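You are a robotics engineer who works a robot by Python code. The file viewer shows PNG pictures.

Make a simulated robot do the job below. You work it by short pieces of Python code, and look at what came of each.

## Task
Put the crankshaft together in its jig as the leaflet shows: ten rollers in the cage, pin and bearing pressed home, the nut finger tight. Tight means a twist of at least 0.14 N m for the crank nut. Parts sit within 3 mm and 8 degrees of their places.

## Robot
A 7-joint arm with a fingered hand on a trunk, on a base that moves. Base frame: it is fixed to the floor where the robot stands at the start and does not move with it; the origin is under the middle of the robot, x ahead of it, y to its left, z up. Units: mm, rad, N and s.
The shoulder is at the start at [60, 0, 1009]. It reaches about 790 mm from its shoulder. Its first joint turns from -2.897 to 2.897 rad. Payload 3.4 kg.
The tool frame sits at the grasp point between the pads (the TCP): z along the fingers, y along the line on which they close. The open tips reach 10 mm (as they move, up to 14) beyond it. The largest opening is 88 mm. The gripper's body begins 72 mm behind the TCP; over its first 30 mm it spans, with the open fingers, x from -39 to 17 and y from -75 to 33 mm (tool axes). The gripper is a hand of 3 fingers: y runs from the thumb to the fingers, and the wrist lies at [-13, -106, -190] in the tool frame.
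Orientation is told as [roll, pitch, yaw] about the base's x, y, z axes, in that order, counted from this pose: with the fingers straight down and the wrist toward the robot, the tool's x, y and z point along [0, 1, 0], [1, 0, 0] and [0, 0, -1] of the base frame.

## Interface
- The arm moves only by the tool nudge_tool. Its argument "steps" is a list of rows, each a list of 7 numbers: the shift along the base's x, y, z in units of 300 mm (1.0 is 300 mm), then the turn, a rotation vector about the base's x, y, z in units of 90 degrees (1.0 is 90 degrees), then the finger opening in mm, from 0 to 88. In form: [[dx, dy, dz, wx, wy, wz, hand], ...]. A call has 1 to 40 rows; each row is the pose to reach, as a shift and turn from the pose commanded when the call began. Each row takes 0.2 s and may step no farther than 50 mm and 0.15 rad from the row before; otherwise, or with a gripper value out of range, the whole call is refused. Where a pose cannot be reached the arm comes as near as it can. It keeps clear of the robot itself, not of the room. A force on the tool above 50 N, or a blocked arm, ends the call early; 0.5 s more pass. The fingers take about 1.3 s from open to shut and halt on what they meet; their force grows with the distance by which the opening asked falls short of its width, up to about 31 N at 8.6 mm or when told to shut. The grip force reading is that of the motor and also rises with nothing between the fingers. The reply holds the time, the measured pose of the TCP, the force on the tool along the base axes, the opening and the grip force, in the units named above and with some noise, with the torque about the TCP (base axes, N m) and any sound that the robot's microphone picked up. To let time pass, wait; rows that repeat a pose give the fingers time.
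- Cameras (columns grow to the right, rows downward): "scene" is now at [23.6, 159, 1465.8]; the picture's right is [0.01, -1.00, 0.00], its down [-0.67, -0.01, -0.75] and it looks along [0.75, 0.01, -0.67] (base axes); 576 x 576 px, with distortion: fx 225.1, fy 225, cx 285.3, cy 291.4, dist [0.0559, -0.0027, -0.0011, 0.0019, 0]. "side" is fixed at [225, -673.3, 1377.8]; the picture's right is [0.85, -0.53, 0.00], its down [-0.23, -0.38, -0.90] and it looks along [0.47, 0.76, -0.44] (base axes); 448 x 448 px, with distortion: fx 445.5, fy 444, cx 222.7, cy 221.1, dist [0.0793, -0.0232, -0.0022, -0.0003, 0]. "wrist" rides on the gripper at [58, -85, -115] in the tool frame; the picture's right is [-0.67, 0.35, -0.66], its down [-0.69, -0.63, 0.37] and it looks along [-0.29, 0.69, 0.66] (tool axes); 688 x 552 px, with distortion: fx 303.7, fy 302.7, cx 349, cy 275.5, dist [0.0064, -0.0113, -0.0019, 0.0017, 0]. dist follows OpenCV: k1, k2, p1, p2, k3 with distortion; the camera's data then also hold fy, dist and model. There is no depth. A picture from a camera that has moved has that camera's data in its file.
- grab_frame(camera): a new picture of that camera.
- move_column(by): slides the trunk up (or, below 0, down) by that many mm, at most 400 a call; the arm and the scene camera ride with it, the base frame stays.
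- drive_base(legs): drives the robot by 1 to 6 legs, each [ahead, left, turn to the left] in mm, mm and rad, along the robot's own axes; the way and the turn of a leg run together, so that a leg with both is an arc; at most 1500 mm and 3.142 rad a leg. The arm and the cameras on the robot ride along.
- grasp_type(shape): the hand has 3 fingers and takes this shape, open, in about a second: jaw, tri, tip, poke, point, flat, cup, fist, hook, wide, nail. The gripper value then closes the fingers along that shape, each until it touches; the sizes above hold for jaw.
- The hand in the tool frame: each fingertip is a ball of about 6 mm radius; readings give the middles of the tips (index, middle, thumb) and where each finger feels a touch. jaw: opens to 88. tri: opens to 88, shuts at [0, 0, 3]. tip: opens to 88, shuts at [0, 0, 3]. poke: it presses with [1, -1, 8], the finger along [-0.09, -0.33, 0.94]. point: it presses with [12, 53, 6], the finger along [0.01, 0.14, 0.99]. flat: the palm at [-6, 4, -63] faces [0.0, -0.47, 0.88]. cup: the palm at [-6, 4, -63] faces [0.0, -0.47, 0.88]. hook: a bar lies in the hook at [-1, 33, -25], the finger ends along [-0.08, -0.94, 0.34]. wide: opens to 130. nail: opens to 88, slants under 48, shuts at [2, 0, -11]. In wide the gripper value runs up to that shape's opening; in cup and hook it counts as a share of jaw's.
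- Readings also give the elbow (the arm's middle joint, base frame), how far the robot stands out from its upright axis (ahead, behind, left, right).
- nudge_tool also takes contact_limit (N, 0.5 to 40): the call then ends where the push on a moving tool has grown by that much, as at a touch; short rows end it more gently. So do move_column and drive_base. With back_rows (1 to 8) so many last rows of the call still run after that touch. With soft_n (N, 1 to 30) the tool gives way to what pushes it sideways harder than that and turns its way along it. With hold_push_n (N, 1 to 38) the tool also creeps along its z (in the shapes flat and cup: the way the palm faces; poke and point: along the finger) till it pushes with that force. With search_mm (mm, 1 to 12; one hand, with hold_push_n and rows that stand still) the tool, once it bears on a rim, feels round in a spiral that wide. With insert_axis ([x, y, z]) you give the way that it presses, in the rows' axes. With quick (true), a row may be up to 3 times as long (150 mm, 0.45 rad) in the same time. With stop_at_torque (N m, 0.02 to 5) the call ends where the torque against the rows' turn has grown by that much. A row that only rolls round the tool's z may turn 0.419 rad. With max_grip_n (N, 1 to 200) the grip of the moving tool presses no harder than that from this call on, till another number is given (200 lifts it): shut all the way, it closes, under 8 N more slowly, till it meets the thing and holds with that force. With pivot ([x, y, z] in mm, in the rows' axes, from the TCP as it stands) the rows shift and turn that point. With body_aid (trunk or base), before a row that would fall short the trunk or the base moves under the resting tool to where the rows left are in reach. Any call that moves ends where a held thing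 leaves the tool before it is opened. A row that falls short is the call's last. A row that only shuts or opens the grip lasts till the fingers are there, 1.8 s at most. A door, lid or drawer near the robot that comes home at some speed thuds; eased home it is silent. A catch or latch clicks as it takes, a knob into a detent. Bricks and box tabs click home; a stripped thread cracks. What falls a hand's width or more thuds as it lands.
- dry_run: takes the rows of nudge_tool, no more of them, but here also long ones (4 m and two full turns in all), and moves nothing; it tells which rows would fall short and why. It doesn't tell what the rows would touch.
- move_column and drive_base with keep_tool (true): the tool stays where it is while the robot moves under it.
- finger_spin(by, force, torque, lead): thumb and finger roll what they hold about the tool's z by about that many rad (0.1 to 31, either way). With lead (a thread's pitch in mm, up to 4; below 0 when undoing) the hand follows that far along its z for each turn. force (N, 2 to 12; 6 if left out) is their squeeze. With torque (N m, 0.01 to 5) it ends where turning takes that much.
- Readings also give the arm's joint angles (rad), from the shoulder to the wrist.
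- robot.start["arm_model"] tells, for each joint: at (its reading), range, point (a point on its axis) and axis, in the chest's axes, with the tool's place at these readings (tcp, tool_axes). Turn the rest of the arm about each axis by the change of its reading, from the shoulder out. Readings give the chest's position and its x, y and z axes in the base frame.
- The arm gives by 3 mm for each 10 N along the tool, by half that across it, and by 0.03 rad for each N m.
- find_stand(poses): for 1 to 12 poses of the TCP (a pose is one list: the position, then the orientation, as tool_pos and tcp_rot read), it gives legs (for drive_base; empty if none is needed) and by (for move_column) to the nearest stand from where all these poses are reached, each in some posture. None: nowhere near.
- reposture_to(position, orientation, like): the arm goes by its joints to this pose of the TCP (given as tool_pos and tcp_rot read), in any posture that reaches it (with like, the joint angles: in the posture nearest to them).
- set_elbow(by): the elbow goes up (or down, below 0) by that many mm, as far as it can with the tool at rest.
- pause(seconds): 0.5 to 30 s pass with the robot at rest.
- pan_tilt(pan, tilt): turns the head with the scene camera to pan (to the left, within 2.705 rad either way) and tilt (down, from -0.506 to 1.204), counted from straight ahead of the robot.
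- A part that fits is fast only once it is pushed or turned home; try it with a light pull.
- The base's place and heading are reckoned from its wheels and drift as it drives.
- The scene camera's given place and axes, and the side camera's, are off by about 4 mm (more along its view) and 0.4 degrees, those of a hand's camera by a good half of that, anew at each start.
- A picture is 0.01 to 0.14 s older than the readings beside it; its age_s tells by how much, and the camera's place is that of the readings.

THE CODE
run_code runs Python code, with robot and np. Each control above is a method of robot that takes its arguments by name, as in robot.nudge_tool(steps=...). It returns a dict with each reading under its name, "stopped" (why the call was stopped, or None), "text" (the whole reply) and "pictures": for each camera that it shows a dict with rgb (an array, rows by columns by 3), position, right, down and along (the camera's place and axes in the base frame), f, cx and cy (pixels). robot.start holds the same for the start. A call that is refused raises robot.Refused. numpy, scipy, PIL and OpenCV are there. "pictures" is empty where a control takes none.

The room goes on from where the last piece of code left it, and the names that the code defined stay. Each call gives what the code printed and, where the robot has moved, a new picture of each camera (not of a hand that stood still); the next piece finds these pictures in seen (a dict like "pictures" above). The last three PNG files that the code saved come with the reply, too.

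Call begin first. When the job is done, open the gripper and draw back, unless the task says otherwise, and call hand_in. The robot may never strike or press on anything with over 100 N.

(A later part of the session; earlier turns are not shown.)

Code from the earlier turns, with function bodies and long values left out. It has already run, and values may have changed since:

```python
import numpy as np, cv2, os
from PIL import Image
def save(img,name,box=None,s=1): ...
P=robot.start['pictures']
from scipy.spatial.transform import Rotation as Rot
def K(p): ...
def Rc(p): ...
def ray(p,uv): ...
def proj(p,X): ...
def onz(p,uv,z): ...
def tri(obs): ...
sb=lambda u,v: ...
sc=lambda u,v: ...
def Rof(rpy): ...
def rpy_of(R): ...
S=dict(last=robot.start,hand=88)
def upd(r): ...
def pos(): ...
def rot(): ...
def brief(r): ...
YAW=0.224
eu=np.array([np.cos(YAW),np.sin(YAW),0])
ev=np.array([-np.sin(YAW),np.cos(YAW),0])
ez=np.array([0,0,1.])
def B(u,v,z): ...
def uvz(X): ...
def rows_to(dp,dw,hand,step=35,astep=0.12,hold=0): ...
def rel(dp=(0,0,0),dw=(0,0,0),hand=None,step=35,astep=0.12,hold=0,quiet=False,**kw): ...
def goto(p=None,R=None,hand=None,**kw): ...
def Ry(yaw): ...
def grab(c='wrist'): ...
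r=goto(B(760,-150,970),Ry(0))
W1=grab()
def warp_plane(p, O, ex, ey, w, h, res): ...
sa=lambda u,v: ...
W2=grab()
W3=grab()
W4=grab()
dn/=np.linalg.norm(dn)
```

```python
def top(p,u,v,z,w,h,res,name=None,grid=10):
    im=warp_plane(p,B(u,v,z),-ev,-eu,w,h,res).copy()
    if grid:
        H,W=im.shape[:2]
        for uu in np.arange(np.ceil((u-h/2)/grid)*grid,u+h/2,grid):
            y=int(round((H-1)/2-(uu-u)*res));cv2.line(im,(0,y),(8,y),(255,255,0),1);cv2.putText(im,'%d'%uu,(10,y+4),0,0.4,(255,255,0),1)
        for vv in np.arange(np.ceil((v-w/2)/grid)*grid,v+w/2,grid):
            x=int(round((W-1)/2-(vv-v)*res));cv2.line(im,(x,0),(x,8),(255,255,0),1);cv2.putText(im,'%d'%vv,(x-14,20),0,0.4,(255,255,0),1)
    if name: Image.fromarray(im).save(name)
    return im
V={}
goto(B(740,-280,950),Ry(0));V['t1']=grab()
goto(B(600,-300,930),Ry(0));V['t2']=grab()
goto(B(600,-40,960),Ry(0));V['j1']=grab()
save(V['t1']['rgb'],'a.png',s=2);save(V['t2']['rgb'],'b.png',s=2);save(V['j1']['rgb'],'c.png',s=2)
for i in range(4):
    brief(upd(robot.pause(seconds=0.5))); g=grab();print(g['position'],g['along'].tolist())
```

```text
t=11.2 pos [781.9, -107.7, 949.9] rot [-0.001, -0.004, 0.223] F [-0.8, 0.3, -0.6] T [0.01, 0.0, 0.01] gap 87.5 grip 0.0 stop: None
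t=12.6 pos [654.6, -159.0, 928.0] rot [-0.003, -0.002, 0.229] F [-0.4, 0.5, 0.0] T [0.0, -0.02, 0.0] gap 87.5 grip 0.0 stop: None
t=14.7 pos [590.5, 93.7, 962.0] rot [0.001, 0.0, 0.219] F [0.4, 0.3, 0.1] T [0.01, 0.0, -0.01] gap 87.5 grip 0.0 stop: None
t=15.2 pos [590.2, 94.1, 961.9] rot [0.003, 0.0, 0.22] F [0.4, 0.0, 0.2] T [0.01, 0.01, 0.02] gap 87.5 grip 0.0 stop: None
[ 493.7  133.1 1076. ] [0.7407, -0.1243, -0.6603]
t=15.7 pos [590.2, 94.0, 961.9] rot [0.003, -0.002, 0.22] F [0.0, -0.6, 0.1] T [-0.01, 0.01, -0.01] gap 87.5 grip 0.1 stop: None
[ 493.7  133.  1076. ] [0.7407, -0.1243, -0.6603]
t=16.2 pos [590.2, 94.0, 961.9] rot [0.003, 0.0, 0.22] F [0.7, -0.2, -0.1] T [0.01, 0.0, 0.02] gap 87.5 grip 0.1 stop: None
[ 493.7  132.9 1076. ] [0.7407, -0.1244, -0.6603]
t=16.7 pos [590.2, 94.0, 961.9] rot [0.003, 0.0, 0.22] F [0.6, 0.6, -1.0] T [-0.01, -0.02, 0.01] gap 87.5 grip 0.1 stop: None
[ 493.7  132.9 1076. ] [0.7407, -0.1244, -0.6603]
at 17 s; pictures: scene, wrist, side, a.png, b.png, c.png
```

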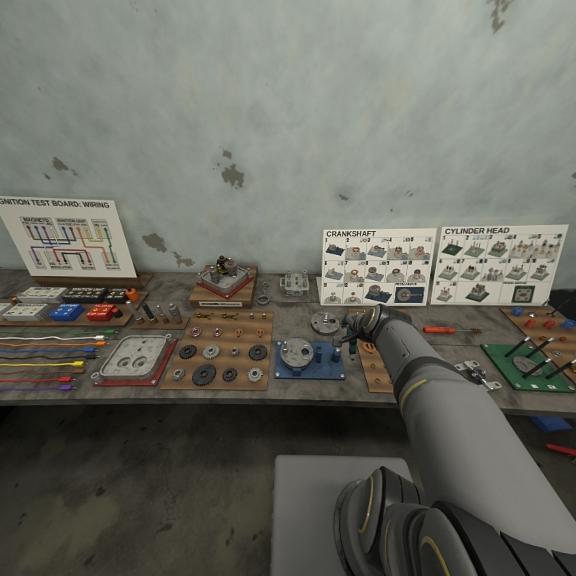

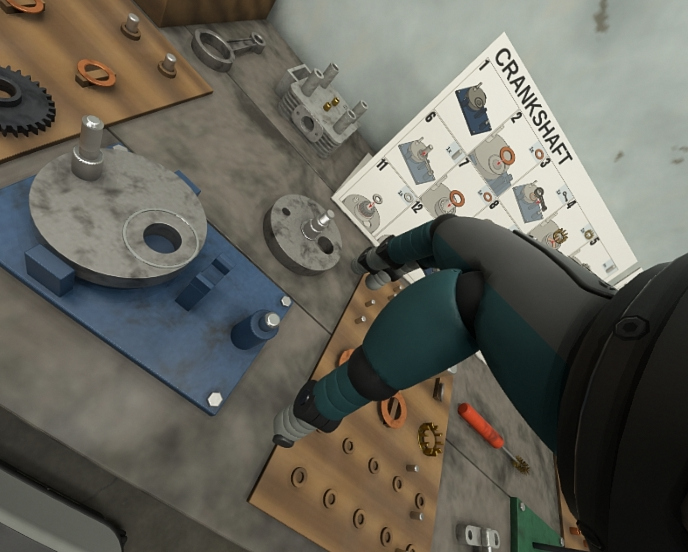

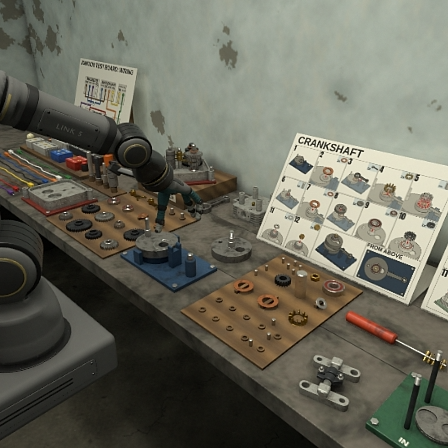

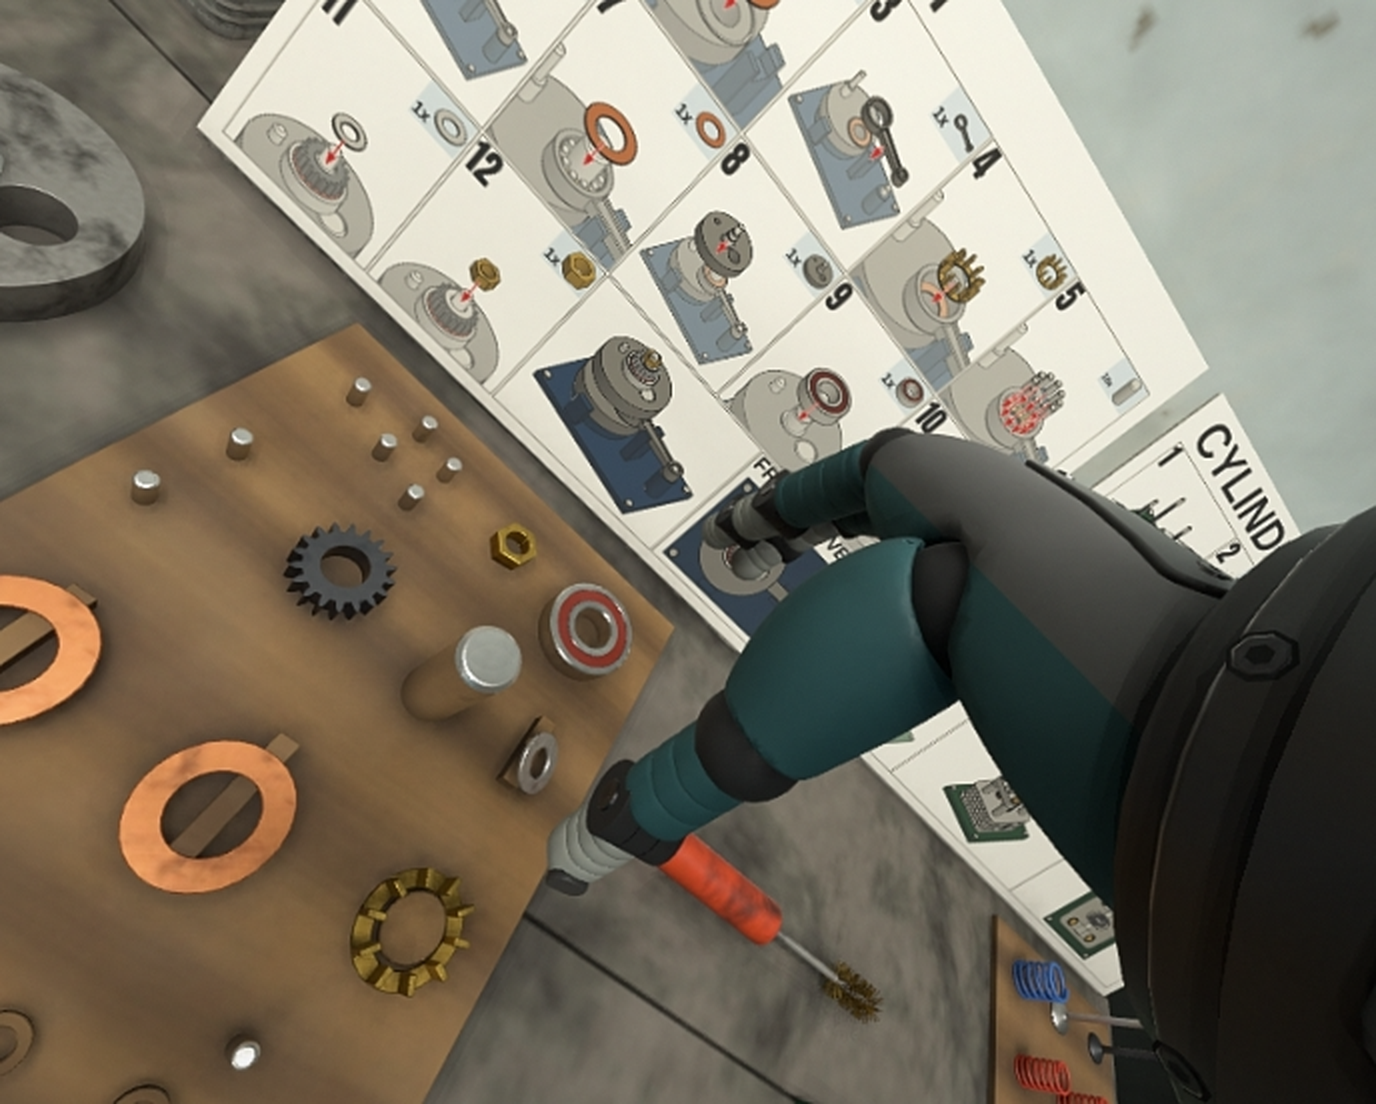

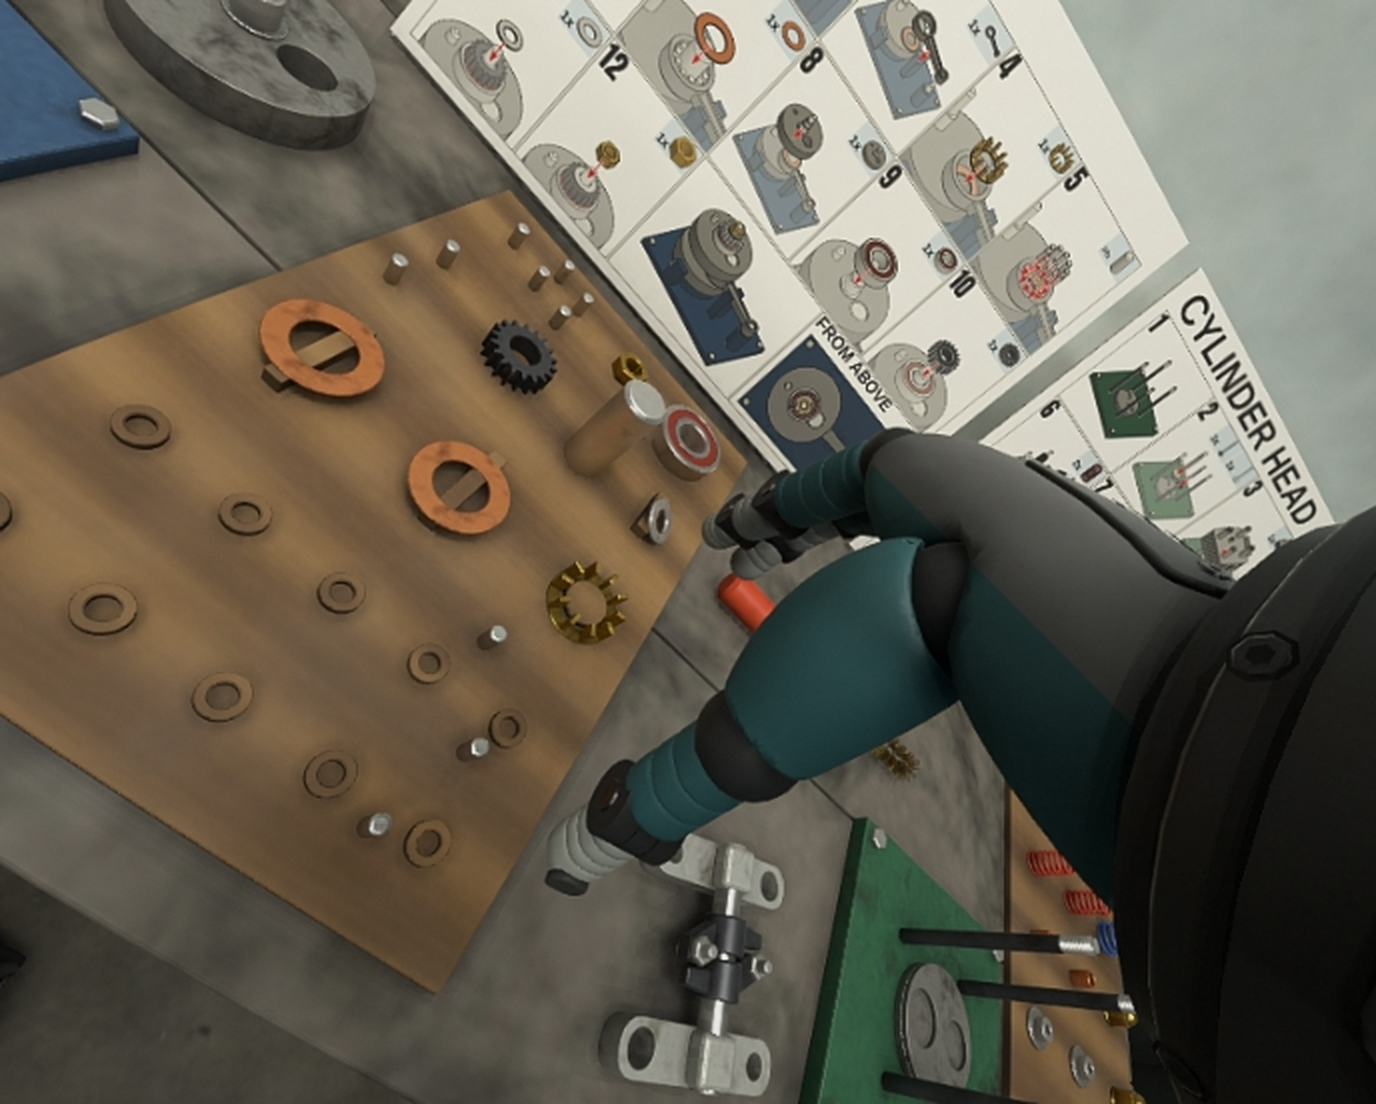

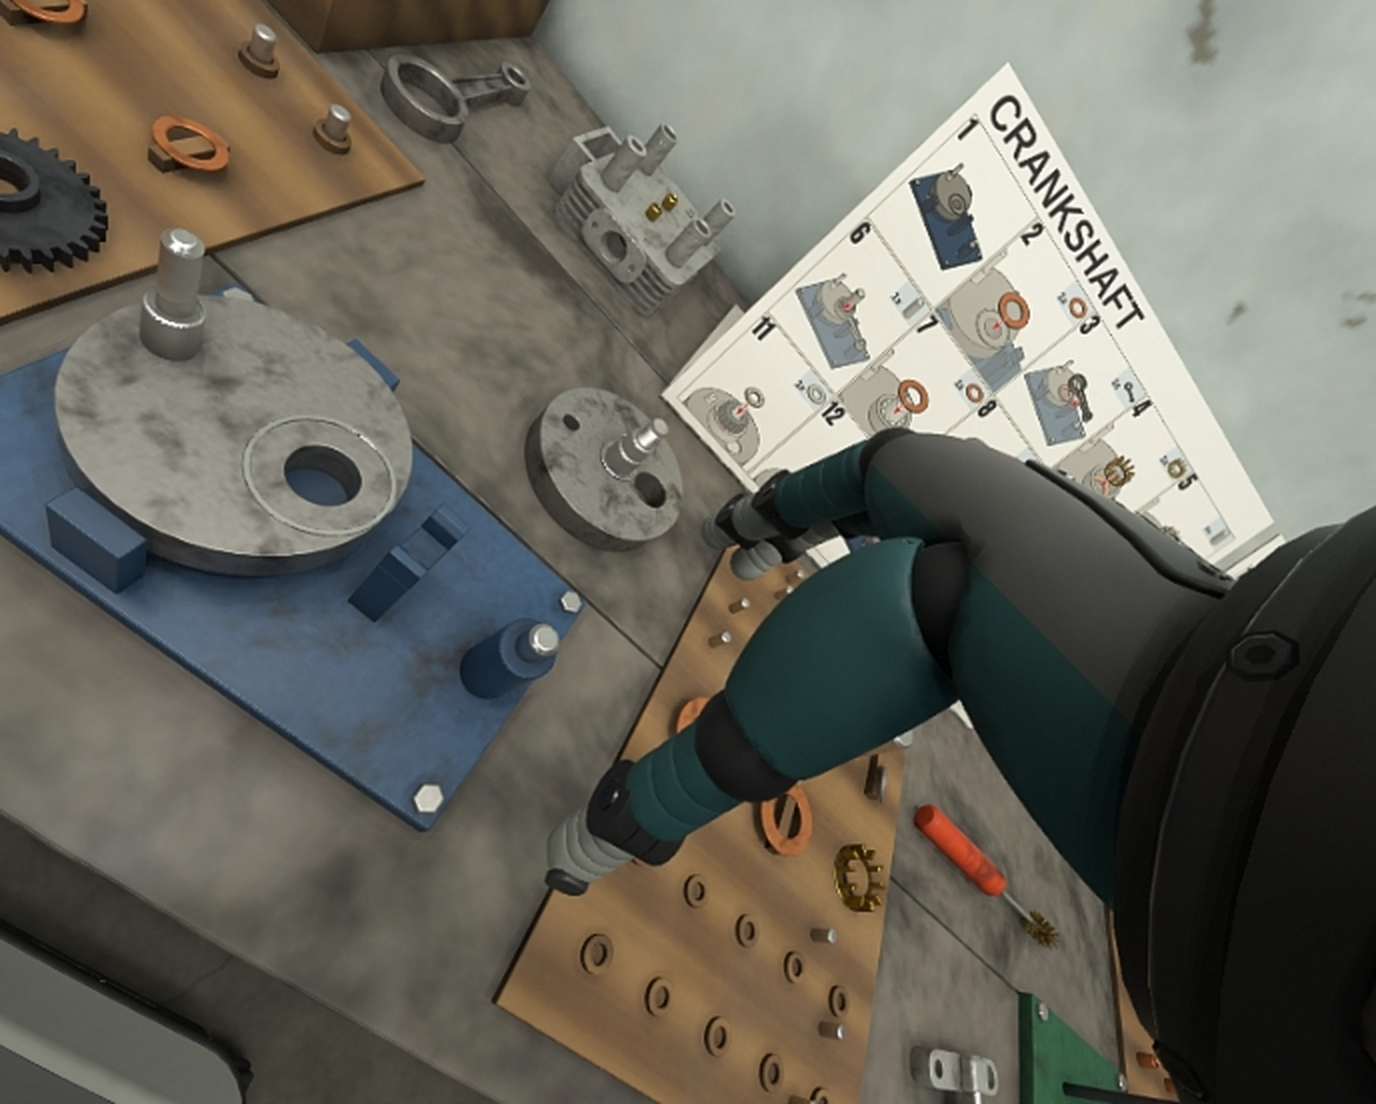

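```python
import pickle
print(uvz(tri([(V['j1'],(181/2-.25,240/2-.25)),(P['side'],sb(148,155))])[0]))
CAL=[]
def shot(name=None):
    g=grab();g['tool']=(pos(),rot());g['q']=S['last']['joint angles'];g['tips']=S['last']['fingertips']
    if name: V[name]=g
    return g
for (u,v,z,yaw) in [(630,10,940,0),(660,30,935,0.5),(670,50,935,1.0),(680,80,940,1.4),(620,0,975,0.5),(600,10,940,-0.4),(580,30,940,-0.8),(570,60,945,-1.1),(600,-30,915,0),(660,-40,925,0.3)]:
    r=goto(B(u,v,z),Ry(yaw),hold=1);print(r['joint angles'],r['elbow']);CAL.append(shot())
def sheet(ims,name,cols=3,s=1):
    h,w=ims[0].shape[:2];n=len(ims);rows=(n+cols-1)//cols
    M=np.zeros((rows*h,cols*w,3),np.uint8)
    for i,im in enumerate(ims): M[i//cols*h:(i//cols+1)*h,i%cols*w:(i%cols+1)*w]=im
    save(M,name,s=s)
sheet([c['rgb'] for c in CAL],'a.png',4,0.6)
```

```text
[631.69 129.29 899.67]
t=17.9 pos [612.0, 150.1, 941.4] rot [-0.003, 0.002, 0.227] F [0.9, 0.2, 0.1] T [0.04, -0.02, -0.01] gap 87.5 grip 0.0 stop: None
[0.607, -0.209, 0.681, 2.309, 0.185, 0.36, -0.045] [235.6, 49.6, 1271.4]
t=19.2 pos [639.3, 177.7, 934.3] rot [0.0, 0.003, 0.723] F [0.1, 0.1, 0.0] T [-0.01, 0.0, 0.01] gap 87.5 grip 0.0 stop: None
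[0.412, 0.033, 0.431, 2.133, 0.614, 0.471, -0.96] [301.0, 26.3, 1268.5]
t=20.7 pos [642.5, 196.6, 934.8] rot [-0.001, 0.002, 1.226] F [-0.7, -0.3, 0.2] T [-0.03, 0.03, -0.04] gap 87.5 grip 0.0 stop: None
[0.449, 0.213, 0.452, 1.932, 0.667, 0.766, -1.45] [343.9, 16.0, 1259.6]
t=22.0 pos [644.2, 228.1, 939.3] rot [0.0, 0.0, 1.623] F [1.3, 0.8, 0.3] T [-0.03, -0.02, 0.01] gap 87.5 grip 0.1 stop: None
[0.387, 0.403, 0.494, 1.682, 0.529, 1.004, -1.607] [389.0, 19.7, 1237.7]
t=24.3 pos [604.8, 137.3, 976.6] rot [-0.001, -0.007, 0.722] F [0.4, -0.5, -0.1] T [0.01, 0.0, -0.03] gap 87.5 grip 0.1 stop: None
[0.534, -0.208, 0.4, 2.225, 0.737, 0.679, -1.098] [238.5, 39.9, 1269.5]
t=27.0 pos [581.9, 143.7, 938.5] rot [-0.004, 0.007, -0.174] F [0.0, 0.4, -0.9] T [-0.01, 0.02, 0.04] gap 87.5 grip 0.0 stop: None
[0.85, -0.471, 1.005, 2.379, 0.087, 0.482, 0.548] [191.6, 104.1, 1250.7]
t=29.5 pos [560.2, 156.0, 940.2] rot [0.006, -0.006, -0.571] F [0.9, -0.1, -0.3] T [0.02, 0.02, 0.02] gap 87.5 grip 0.1 stop: None
[0.848, -0.476, 1.182, 2.302, -0.216, 0.756, 1.297] [187.8, 107.1, 1245.8]
t=30.7 pos [542.1, 187.2, 944.0] rot [0.003, -0.003, -0.878] F [0.3, -1.0, -0.4] T [-0.02, 0.0, -0.02] gap 87.5 grip 0.1 stop: None
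[1.044, -0.51, 1.468, 2.129, -0.164, 1.042, 1.607] [197.1, 135.6, 1238.5]
t=33.2 pos [590.8, 101.6, 916.5] rot [0.0, 0.004, 0.217] F [0.8, 0.2, 0.1] T [-0.03, -0.03, 0.04] gap 87.5 grip 0.0 stop: None
[0.07, -0.239, 0.035, 2.47, 0.079, 0.272, -0.091] [231.3, 15.6, 1267.7]
t=34.4 pos [652.4, 109.0, 924.6] rot [-0.001, 0.001, 0.529] F [-0.1, -0.2, 0.3] T [-0.02, 0.01, -0.01] gap 87.5 grip 0.1 stop: None
[-0.202, 0.019, -0.356, 2.178, 0.682, 0.442, -1.004] [298.6, 23.0, 1268.0]
at 34 s; pictures: scene, wrist, side, a.png
```

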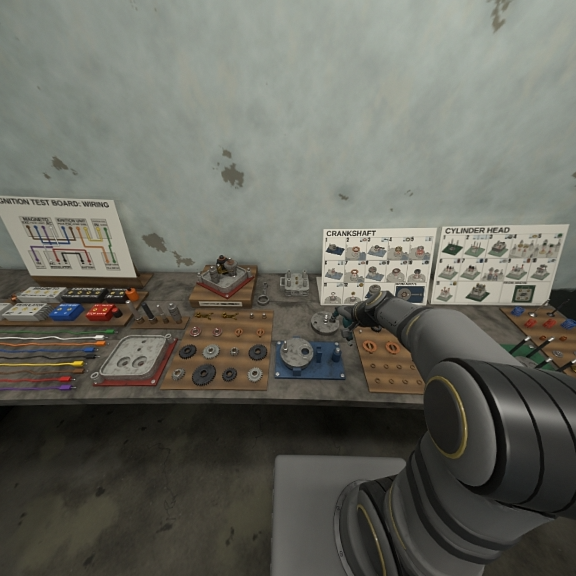

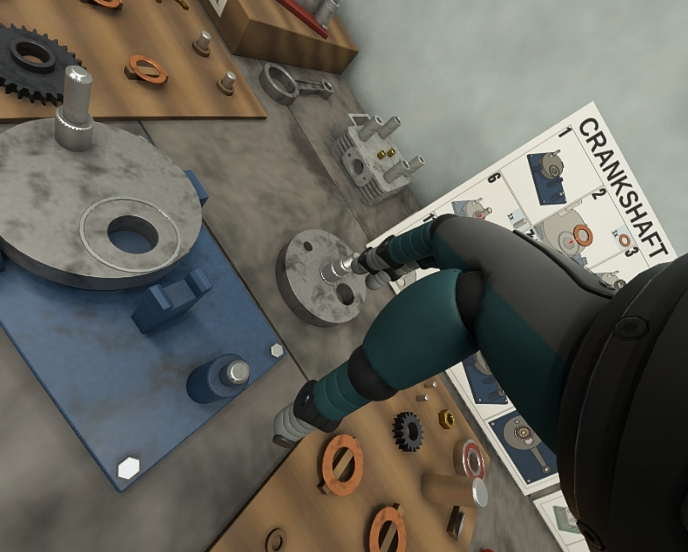

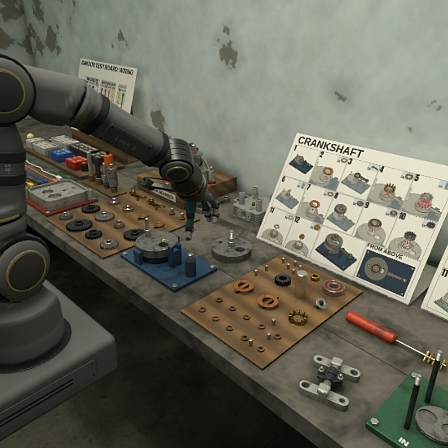

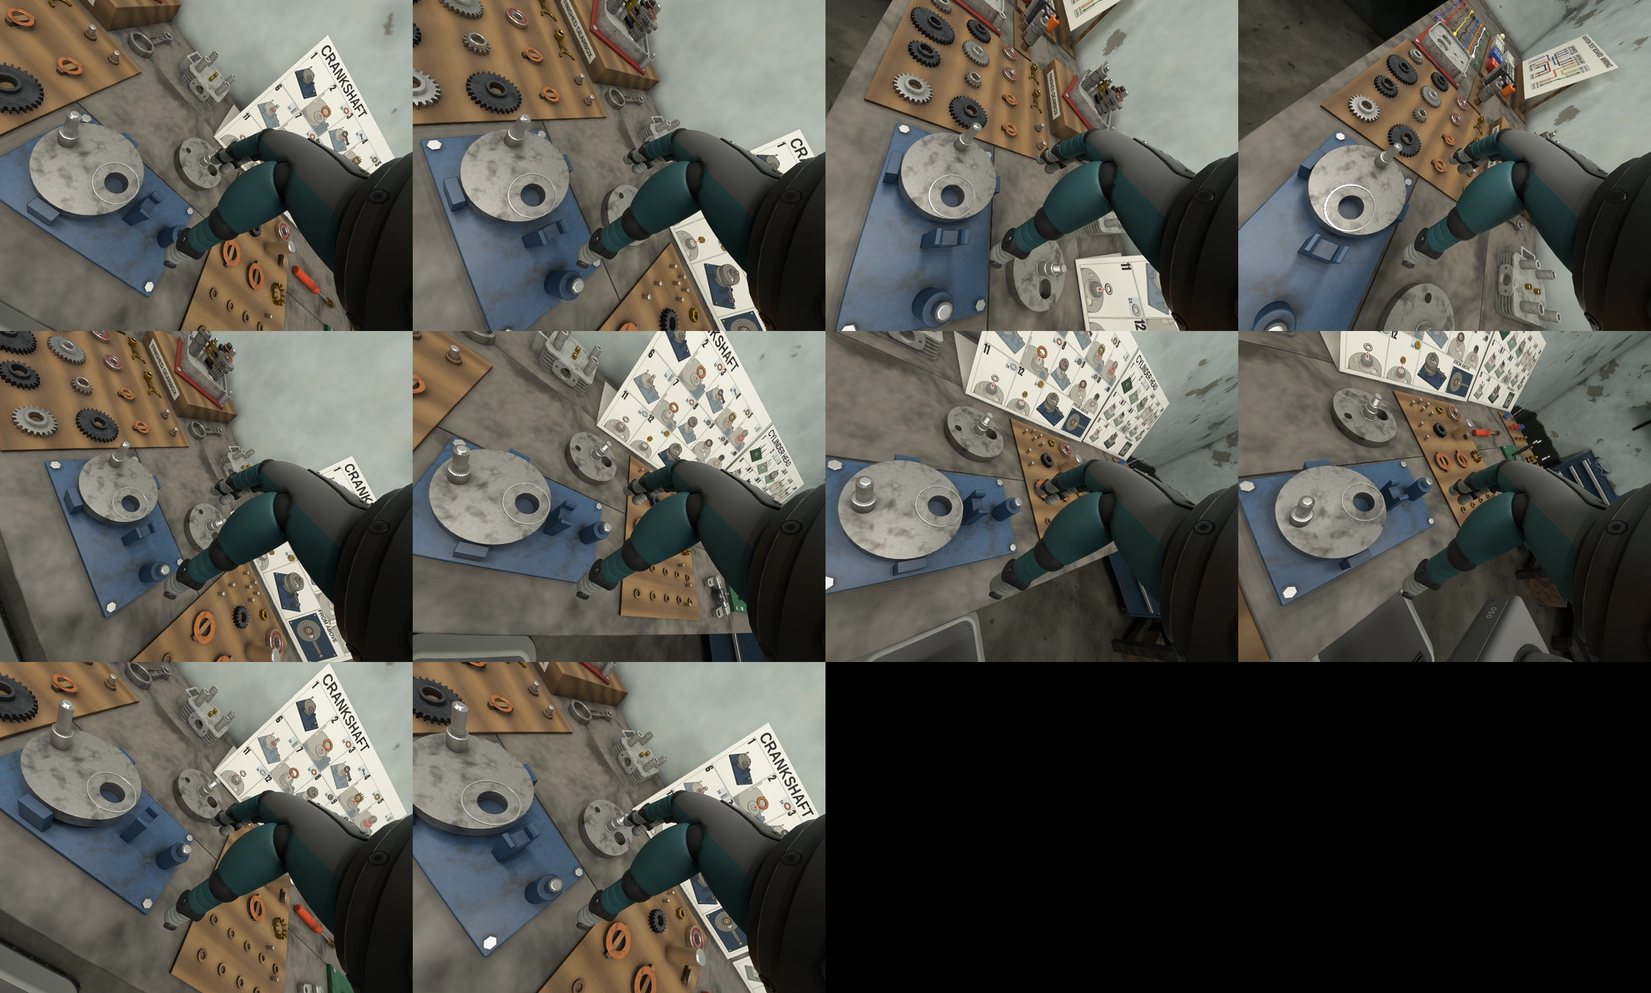

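```python
from scipy.optimize import least_squares
HM=np.full((552,688),255,np.uint8)
cv2.fillPoly(HM,[np.array([[340,250],[440,205],[520,215],[620,270],[688,235],[688,552],[555,552],[545,455],[470,370],[400,410],[330,445],[275,460],[262,420],[300,375],[365,320],[370,295]],np.int32)],0)
def undist(p,uv):
    return cv2.undistortPointsIter(np.array(uv,float).reshape(-1,1,2),K(p),np.array(p['dist'],float),None,None,(3,50,1e-9))[:,0]
sift=cv2.SIFT_create(nfeatures=4000,contrastThreshold=0.012)
def feats(p):
    g=cv2.cvtColor(p['rgb'],cv2.COLOR_RGB2GRAY);g=cv2.resize(g,None,fx=2,fy=2,interpolation=cv2.INTER_CUBIC)
    k,d=sift.detectAndCompute(g,cv2.resize(HM,None,fx=2,fy=2,interpolation=cv2.INTER_NEAREST))
    uv=(np.array([x.pt for x in k])-0.25+0.5)/2-0.5
    d=np.sqrt(d/d.sum(1,keepdims=True))
    return undist(p,uv),d
views=CAL+[V['t1'],V['t2'],V['j1'],W1,W2,W3]
FT=[feats(p) for p in views]
def pair_res(Ra,Ca,Rb,Cb,na,nb):
    da=np.c_[na,np.ones(len(na))]@Ra;db=np.c_[nb,np.ones(len(nb))]@Rb
    da/=np.linalg.norm(da,axis=1)[:,None];db/=np.linalg.norm(db,axis=1)[:,None]
    n=np.cross(da,db);s=np.linalg.norm(n,axis=1);t=Cb-Ca
    dist=n@t/s
    la=np.einsum('ij,ij->i',np.cross(t,db),n)/s**2;lb=np.einsum('ij,ij->i',np.cross(t,da),n)/s**2
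    return dist/np.sqrt(la**2+lb**2)*303,Ca+da*la[:,None],la,lb
M=[]
bf=cv2.BFMatcher()
for i in range(len(views)):
    for j in range(i+1,len(views)):
        m=[a for a,b in bf.knnMatch(FT[i][1],FT[j][1],k=2) if a.distance<0.72*b.distance]
        if len(m)<8: continue
        na=FT[i][0][[a.queryIdx for a in m]];nb=FT[j][0][[a.trainIdx for a in m]]
        e,X,la,lb=pair_res(Rc(views[i]),views[i]['position'],Rc(views[j]),views[j]['position'],na,nb)
        ok=(abs(e)<6)&(la>50)&(lb>50)&(X[:,2]>790)&(la<700)
        if ok.sum()>=8: M.append((i,j,na[ok],nb[ok]))
print(len(M),sum(len(m[2]) for m in M))
def corr(p,x): # x: rotvec (cam axes), shift (cam axes)
    R=Rc(p);return Rot.from_rotvec(x[:3]).as_matrix()@R, p['position']+R.T@x[3:6]
def res(x):
    cs=[corr(p,x) for p in views]
    return np.concatenate([pair_res(*cs[i],*cs[j],na,nb)[0] for i,j,na,nb in M]+[x[3:]*0.1])
print('before',np.median(abs(res(np.zeros(6)))))
sol=least_squares(res,np.zeros(6),loss='soft_l1',f_scale=0.3,x_scale=[.003]*3+[1]*3)
print(sol.x[:3]*1000,sol.x[3:],np.median(abs(sol.fun)))
Rct=np.array([[-0.67,0.35,-0.66],[-0.69,-0.63,0.37],[-0.29,0.69,0.66]]);print('shift in tool',Rct.T@sol.x[3:])
# with per-view freedom
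def res2(y):
    cs=[]
    for k,p in enumerate(views):
        cs.append(corr(p,y[:6]+y[6+6*k:12+6*k]))
    z=y[6:].reshape(-1,6)
    return np.concatenate([pair_res(*cs[i],*cs[j],na,nb)[0] for i,j,na,nb in M]+[y[3:6]*0.1,(z[:,:3]/0.002*0.3).ravel(),(z[:,3:]/0.5*0.3).ravel()])
s2=least_squares(res2,np.r_[sol.x,np.zeros(6*len(views))],loss='soft_l1',f_scale=0.3,x_scale=([.003]*3+[1]*3)*(len(views)+1),max_nfev=15)
print(s2.x.reshape(-1,6)*[1000,1000,1000,1,1,1],np.median(abs(s2.fun)))
```

```text
115 20863
before 0.40107090387089617
[ 4.12  2.05 -4.98] [-27.98  15.46  26.43] 0.22652818117726353
shift in tool [ 0.42 -1.29 41.64]
[[ 0.56  1.08 -3.8  -1.25  1.49 -1.93]
 [-1.3  -0.4  -0.5  -1.    0.21  0.58]
 [-1.69 -1.44 -0.21 -0.56  0.15  0.16]
 [-1.74  0.27  0.41 -0.61  0.3   0.43]
 [-1.   -1.    0.7  -0.2  -0.35 -0.04]
 [ 0.41 -1.96 -1.95  0.11  0.24  0.36]
 [ 4.34  1.57  1.21  0.41 -1.45 -1.24]
 [ 0.13  0.11  1.81  0.1  -0.41  0.54]
 [ 1.07 -0.77 -1.25 -0.28  0.78 -0.43]
 [-0.18  0.31  0.15 -0.15  1.09 -0.1 ]
 [-0.71 -0.32 -0.36  0.24  0.09  0.51]
 [-0.18 -0.98  1.35  0.19 -0.41 -0.11]
 [ 1.57  0.61 -0.41  0.22  0.13 -1.27]
 [ 1.57  0.7  -0.05  0.33 -0.08  0.55]
 [ 0.81  0.67  0.73  0.25 -0.69 -0.56]
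 [-0.61  1.19 -0.63  0.36  0.3  -0.28]
 [-0.32  1.08 -0.91 -0.18 -0.27 -0.18]] 0.091397748889991
at 34 s; pictures: none, as the robot has not moved
```

```python
def res(x):
    cs=[corr(p,x) for p in views]
    return np.concatenate([pair_res(*cs[i],*cs[j],na,nb)[0] for i,j,na,nb in M]+[[(Rct.T@x[3:])[2]*30]])
sol=least_squares(res,np.zeros(6),loss='huber',f_scale=0.4,x_scale=[.003]*3+[1]*3)
print(sol.x[:3]*1000,sol.x[3:],np.median(abs(sol.fun)),Rct.T@sol.x[3:])
XM=sol.x.copy()
def fix(p):
    q=dict(p);R,C=corr(p,XM);q['right'],q['down'],q['along']=R;q['position']=C;return q
cs=[corr(p,XM) for p in views]
allX=[]
for i,j,na,nb in M:
    e,X,la,lb=pair_res(*cs[i],*cs[j],na,nb)
    if np.linalg.norm(cs[i][1]-cs[j][1])>50: allX.append(X[abs(e)<0.7])
    if i<10 and j<10: print((i,j),len(e),'%.2f'%np.median(e),end='; ')
allX=np.concatenate(allX);U=np.c_[allX@eu,allX@ev,allX[:,2]]
def medz(u0,u1,v0,v1):
    s=U[(U[:,0]>u0)&(U[:,0]<u1)&(U[:,1]>v0)&(U[:,1]<v1)];return len(s),np.percentile(s[:,2],[20,50,80])
print();print('web',medz(595,665,85,115),'bench',medz(710,850,60,130),'tray',medz(540,660,-280,-130),'web2',medz(735,760,-40,10))
zw=medz(595,665,85,115)[1][1]
sheet([top(fix(p),630,85,zw,130,130,4) for p in CAL[:9]],'a.png',3)
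```

```text
[ 4.08  1.98 -5.11] [-0.79  0.35 -0.98] 0.2275780305688173 [ 0.57 -1.17  0.  ]
(0, 1) 254 -0.25; (0, 2) 86 0.18; (0, 3) 44 -0.12; (0, 4) 217 -0.63; (0, 5) 459 0.14; (0, 6) 96 0.36; (0, 7) 41 -0.06; (0, 8) 669 -0.24; (0, 9) 477 -0.37; (1, 2) 226 0.33; (1, 3) 76 -0.06; (1, 4) 559 0.15; (1, 5) 78 0.01; (1, 6) 53 0.16; (1, 7) 41 -0.24; (1, 8) 114 0.04; (1, 9) 270 -0.07; (2, 3) 273 -0.38; (2, 4) 258 0.60; (2, 5) 61 0.38; (2, 6) 40 0.42; (2, 7) 19 0.22; (2, 8) 72 -0.22; (2, 9) 105 -0.33; (3, 4) 92 -0.06; (3, 5) 26 0.01; (3, 6) 8 0.06; (3, 8) 34 -0.25; (3, 9) 75 -0.05; (4, 5) 60 -0.45; (4, 6) 51 0.08; (4, 7) 28 -0.16; (4, 8) 158 0.18; (4, 9) 332 0.34; (5, 6) 471 0.12; (5, 7) 147 -0.09; (5, 8) 518 -0.10; (5, 9) 159 -0.26; (6, 7) 370 -0.17; (6, 8) 161 0.02; (6, 9) 37 -0.01; (7, 8) 42 -0.06; (7, 9) 15 -0.35; (8, 9) 403 -0.25; 
web (137, array([847.24, 849.84, 851.25])) bench (10, array([798.88, 802.31, 803.57])) tray (45, array([808.46, 810.39, 812.77])) web2 (170, array([817.66, 820.13, 821.56]))
at 34 s; pictures: a.png
```

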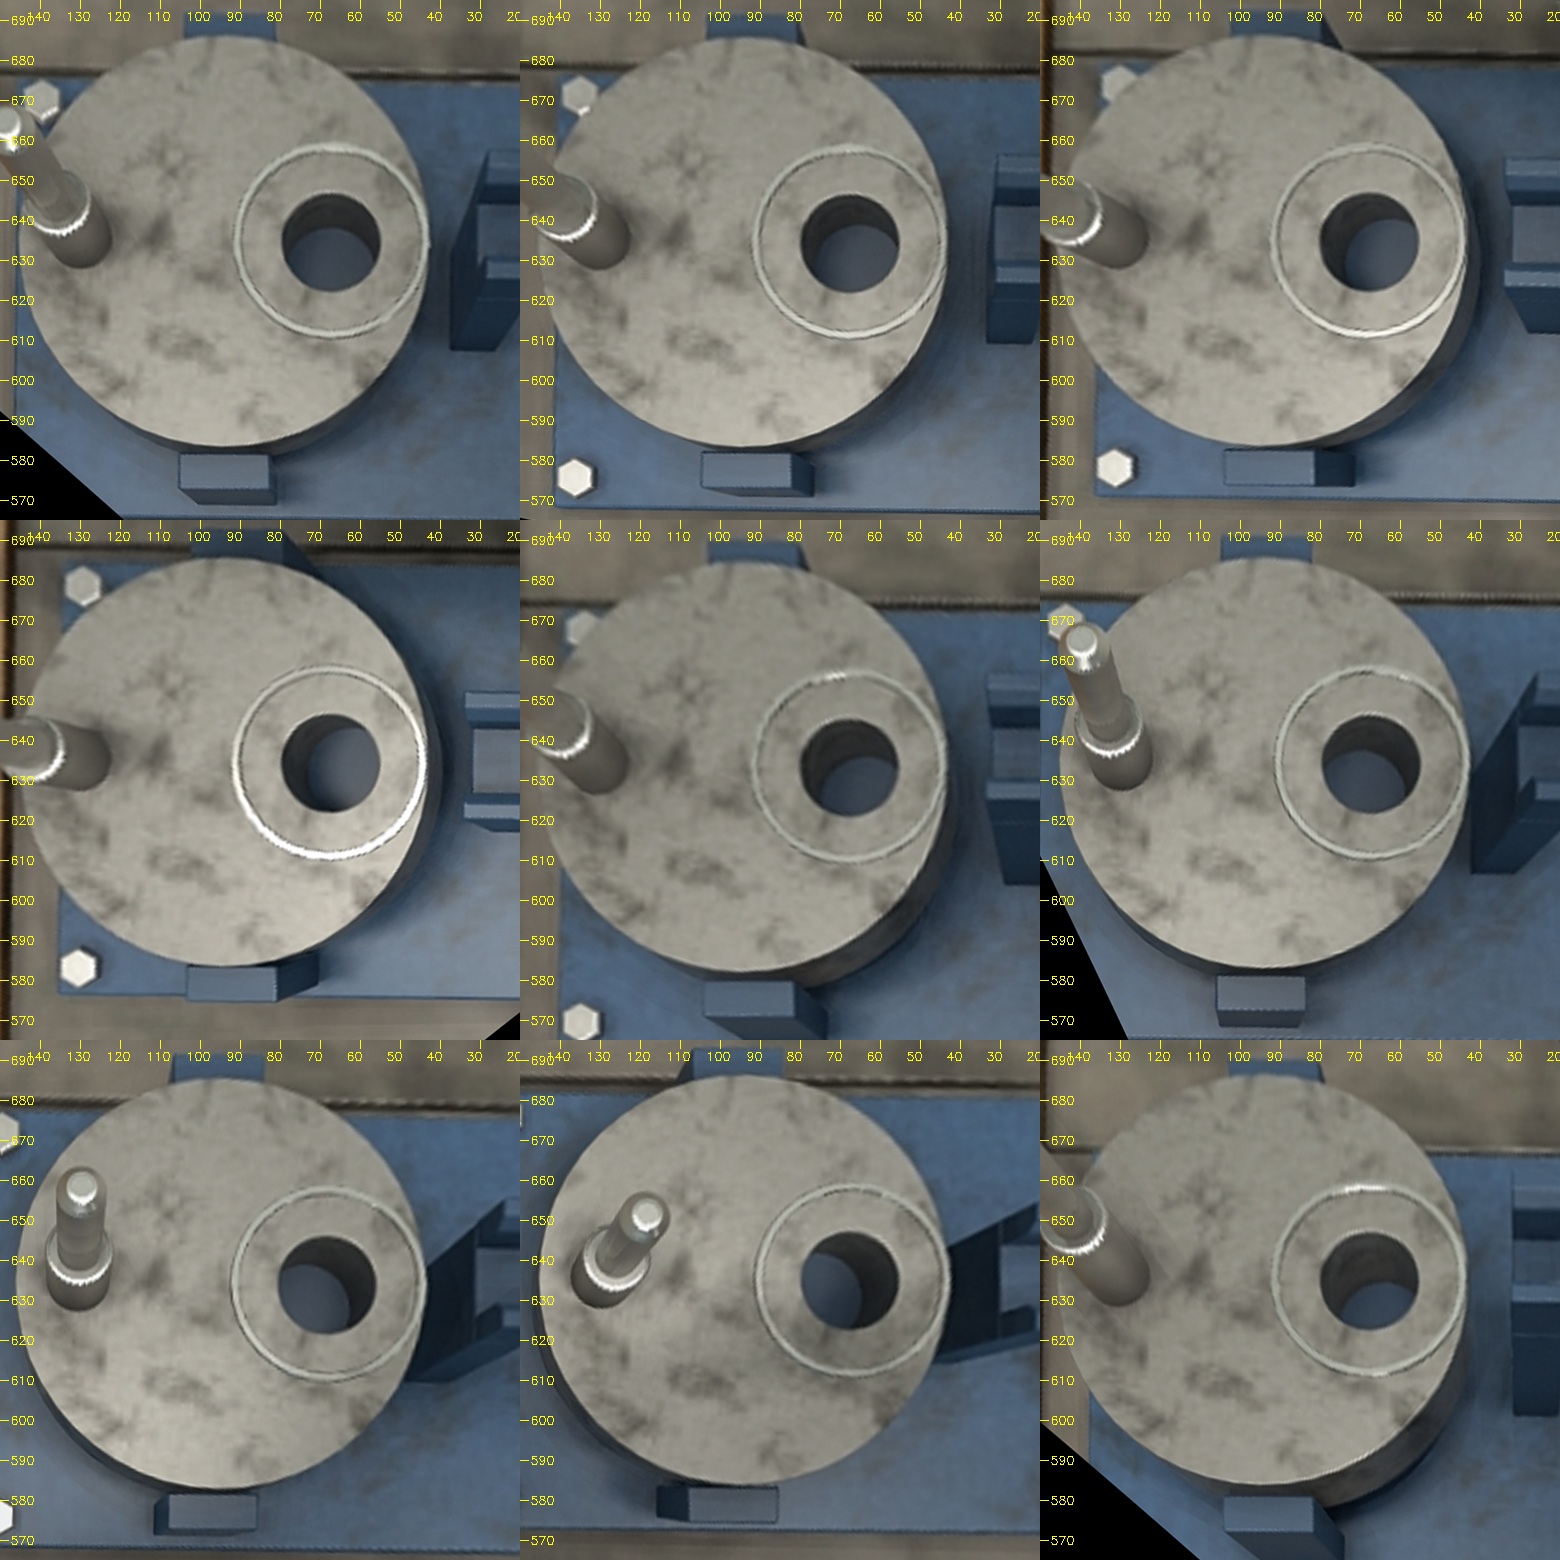

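```python
def shot(name=None):
    g=fix(grab());g['tool']=(pos(),rot());g['q']=S['last']['joint angles'];g['tips']=S['last']['fingertips']
    if name: V[name]=g
    return g
CALF=[fix(p) for p in CAL]
for k in ('t1','t2','j1'): V[k]=fix(V[k])
goto(B(600,-170,930),Ry(0))
HS={}
ims=[]
for shape in ('jaw','tri','tip','nail'):
    r=upd(robot.grasp_type(shape=shape));print(shape,r['finger_gap'],r['fingertips'])
    for o in (50,25,8,0):
        r=rel(hand=o,quiet=True,hold=1);print('  ',o,r['finger_gap'],r['grip_force'],r['fingertips'],r['tool_pos'])
        g=shot();HS[shape,o]=g
        ims.append(cv2.resize(g['rgb'][230:450,220:440],None,fx=2,fy=2,interpolation=cv2.INTER_CUBIC))
sheet(ims,'a.png',4)
```

```text
t=35.9 pos [623.5, -35.5, 931.0] rot [-0.005, 0.0, 0.226] F [0.4, 0.3, -0.3] T [0.0, 0.0, -0.03] gap 87.5 grip 0.0 stop: None
jaw 87.5 [[5.9, 49.7, 2.0], [-9.1, 49.8, 3.0], [0.4, -50.4, 0.7]]
   50 51.6 0.1 [[5.7, 30.9, 4.1], [-9.1, 30.7, 3.0], [-0.1, -31.0, 1.9]] [623.7, -35.2, 931.0]
   25 24.8 0.1 [[5.0, 16.9, 2.8], [-10.0, 18.3, 3.4], [-0.1, -18.1, 1.4]] [623.7, -35.2, 931.0]
   8 8.0 0.0 [[4.7, 8.0, 3.6], [-9.2, 8.8, 3.1], [-0.7, -6.9, 1.8]] [623.7, -35.2, 931.0]
   0 0.0 30.9 [[4.8, 0.0, 2.5], [-9.0, -0.3, 2.0], [-1.7, 1.6, -0.2]] [623.7, -35.2, 931.0]
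tri 82.1 [[8.7, 44.0, 4.2], [-8.1, 46.0, 5.0], [0.4, -45.3, 3.0]]
   50 50.1 0.0 [[7.2, 30.5, 3.9], [-7.6, 30.2, 3.2], [-0.2, -30.9, 3.0]] [623.7, -35.2, 931.0]
   25 23.9 0.1 [[7.6, 18.6, 3.4], [-6.6, 17.8, 2.6], [0.1, -18.4, 2.9]] [623.7, -35.2, 931.0]
   8 9.3 0.0 [[8.2, 9.9, 3.0], [-7.5, 10.3, 2.9], [0.5, -10.5, 1.0]] [623.7, -35.2, 931.0]
   0 0.0 30.9 [[6.8, 0.5, 3.3], [-10.1, -1.2, 2.0], [-0.7, -0.4, 0.6]] [623.7, -35.2, 931.0]
tip 77.7 [[1.1, 45.9, 3.0], [-8.1, -5.1, -38.7], [0.4, -42.1, 3.0]]
   50 49.9 0.1 [[-0.2, 32.0, 3.8], [-7.0, -3.2, -40.6], [0.7, -32.5, 2.8]] [623.7, -35.2, 931.0]
   25 23.2 0.0 [[-0.5, 18.1, 2.9], [-7.0, -3.2, -40.6], [-0.6, -18.4, 2.1]] [623.7, -35.2, 931.0]
   8 7.0 0.0 [[0.3, 9.7, 2.6], [-6.7, -3.1, -39.7], [-0.1, -9.7, 3.9]] [623.7, -35.2, 931.0]
   0 0.2 30.6 [[5.6, -19.0, -7.2], [-6.6, -0.9, -43.8], [-4.1, 9.6, -4.1]] [623.7, -35.2, 931.0]
nail 79.1 [[0.2, 47.2, 3.2], [-9.3, -2.8, -39.1], [-0.8, -47.5, 1.9]]
   50 49.5 0.1 [[-0.1, 31.2, -9.8], [-7.9, -3.1, -38.8], [0.2, -32.3, -10.3]] [623.7, -35.2, 931.0]
   25 25.4 0.0 [[2.0, 19.7, -9.8], [-7.9, -3.1, -38.8], [1.8, -20.0, -11.5]] [623.7, -35.2, 931.0]
   8 8.3 0.0 [[2.1, 10.0, -11.2], [-7.0, -3.3, -40.0], [2.0, -10.9, -11.7]] [623.7, -35.2, 931.0]
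   0 0.0 30.8 [[3.3, 3.0, -10.9], [-6.2, -3.3, -43.6], [1.7, -3.9, -12.2]] [623.7, -35.2, 931.0]
at 62 s; pictures: scene, wrist, side, a.png
```

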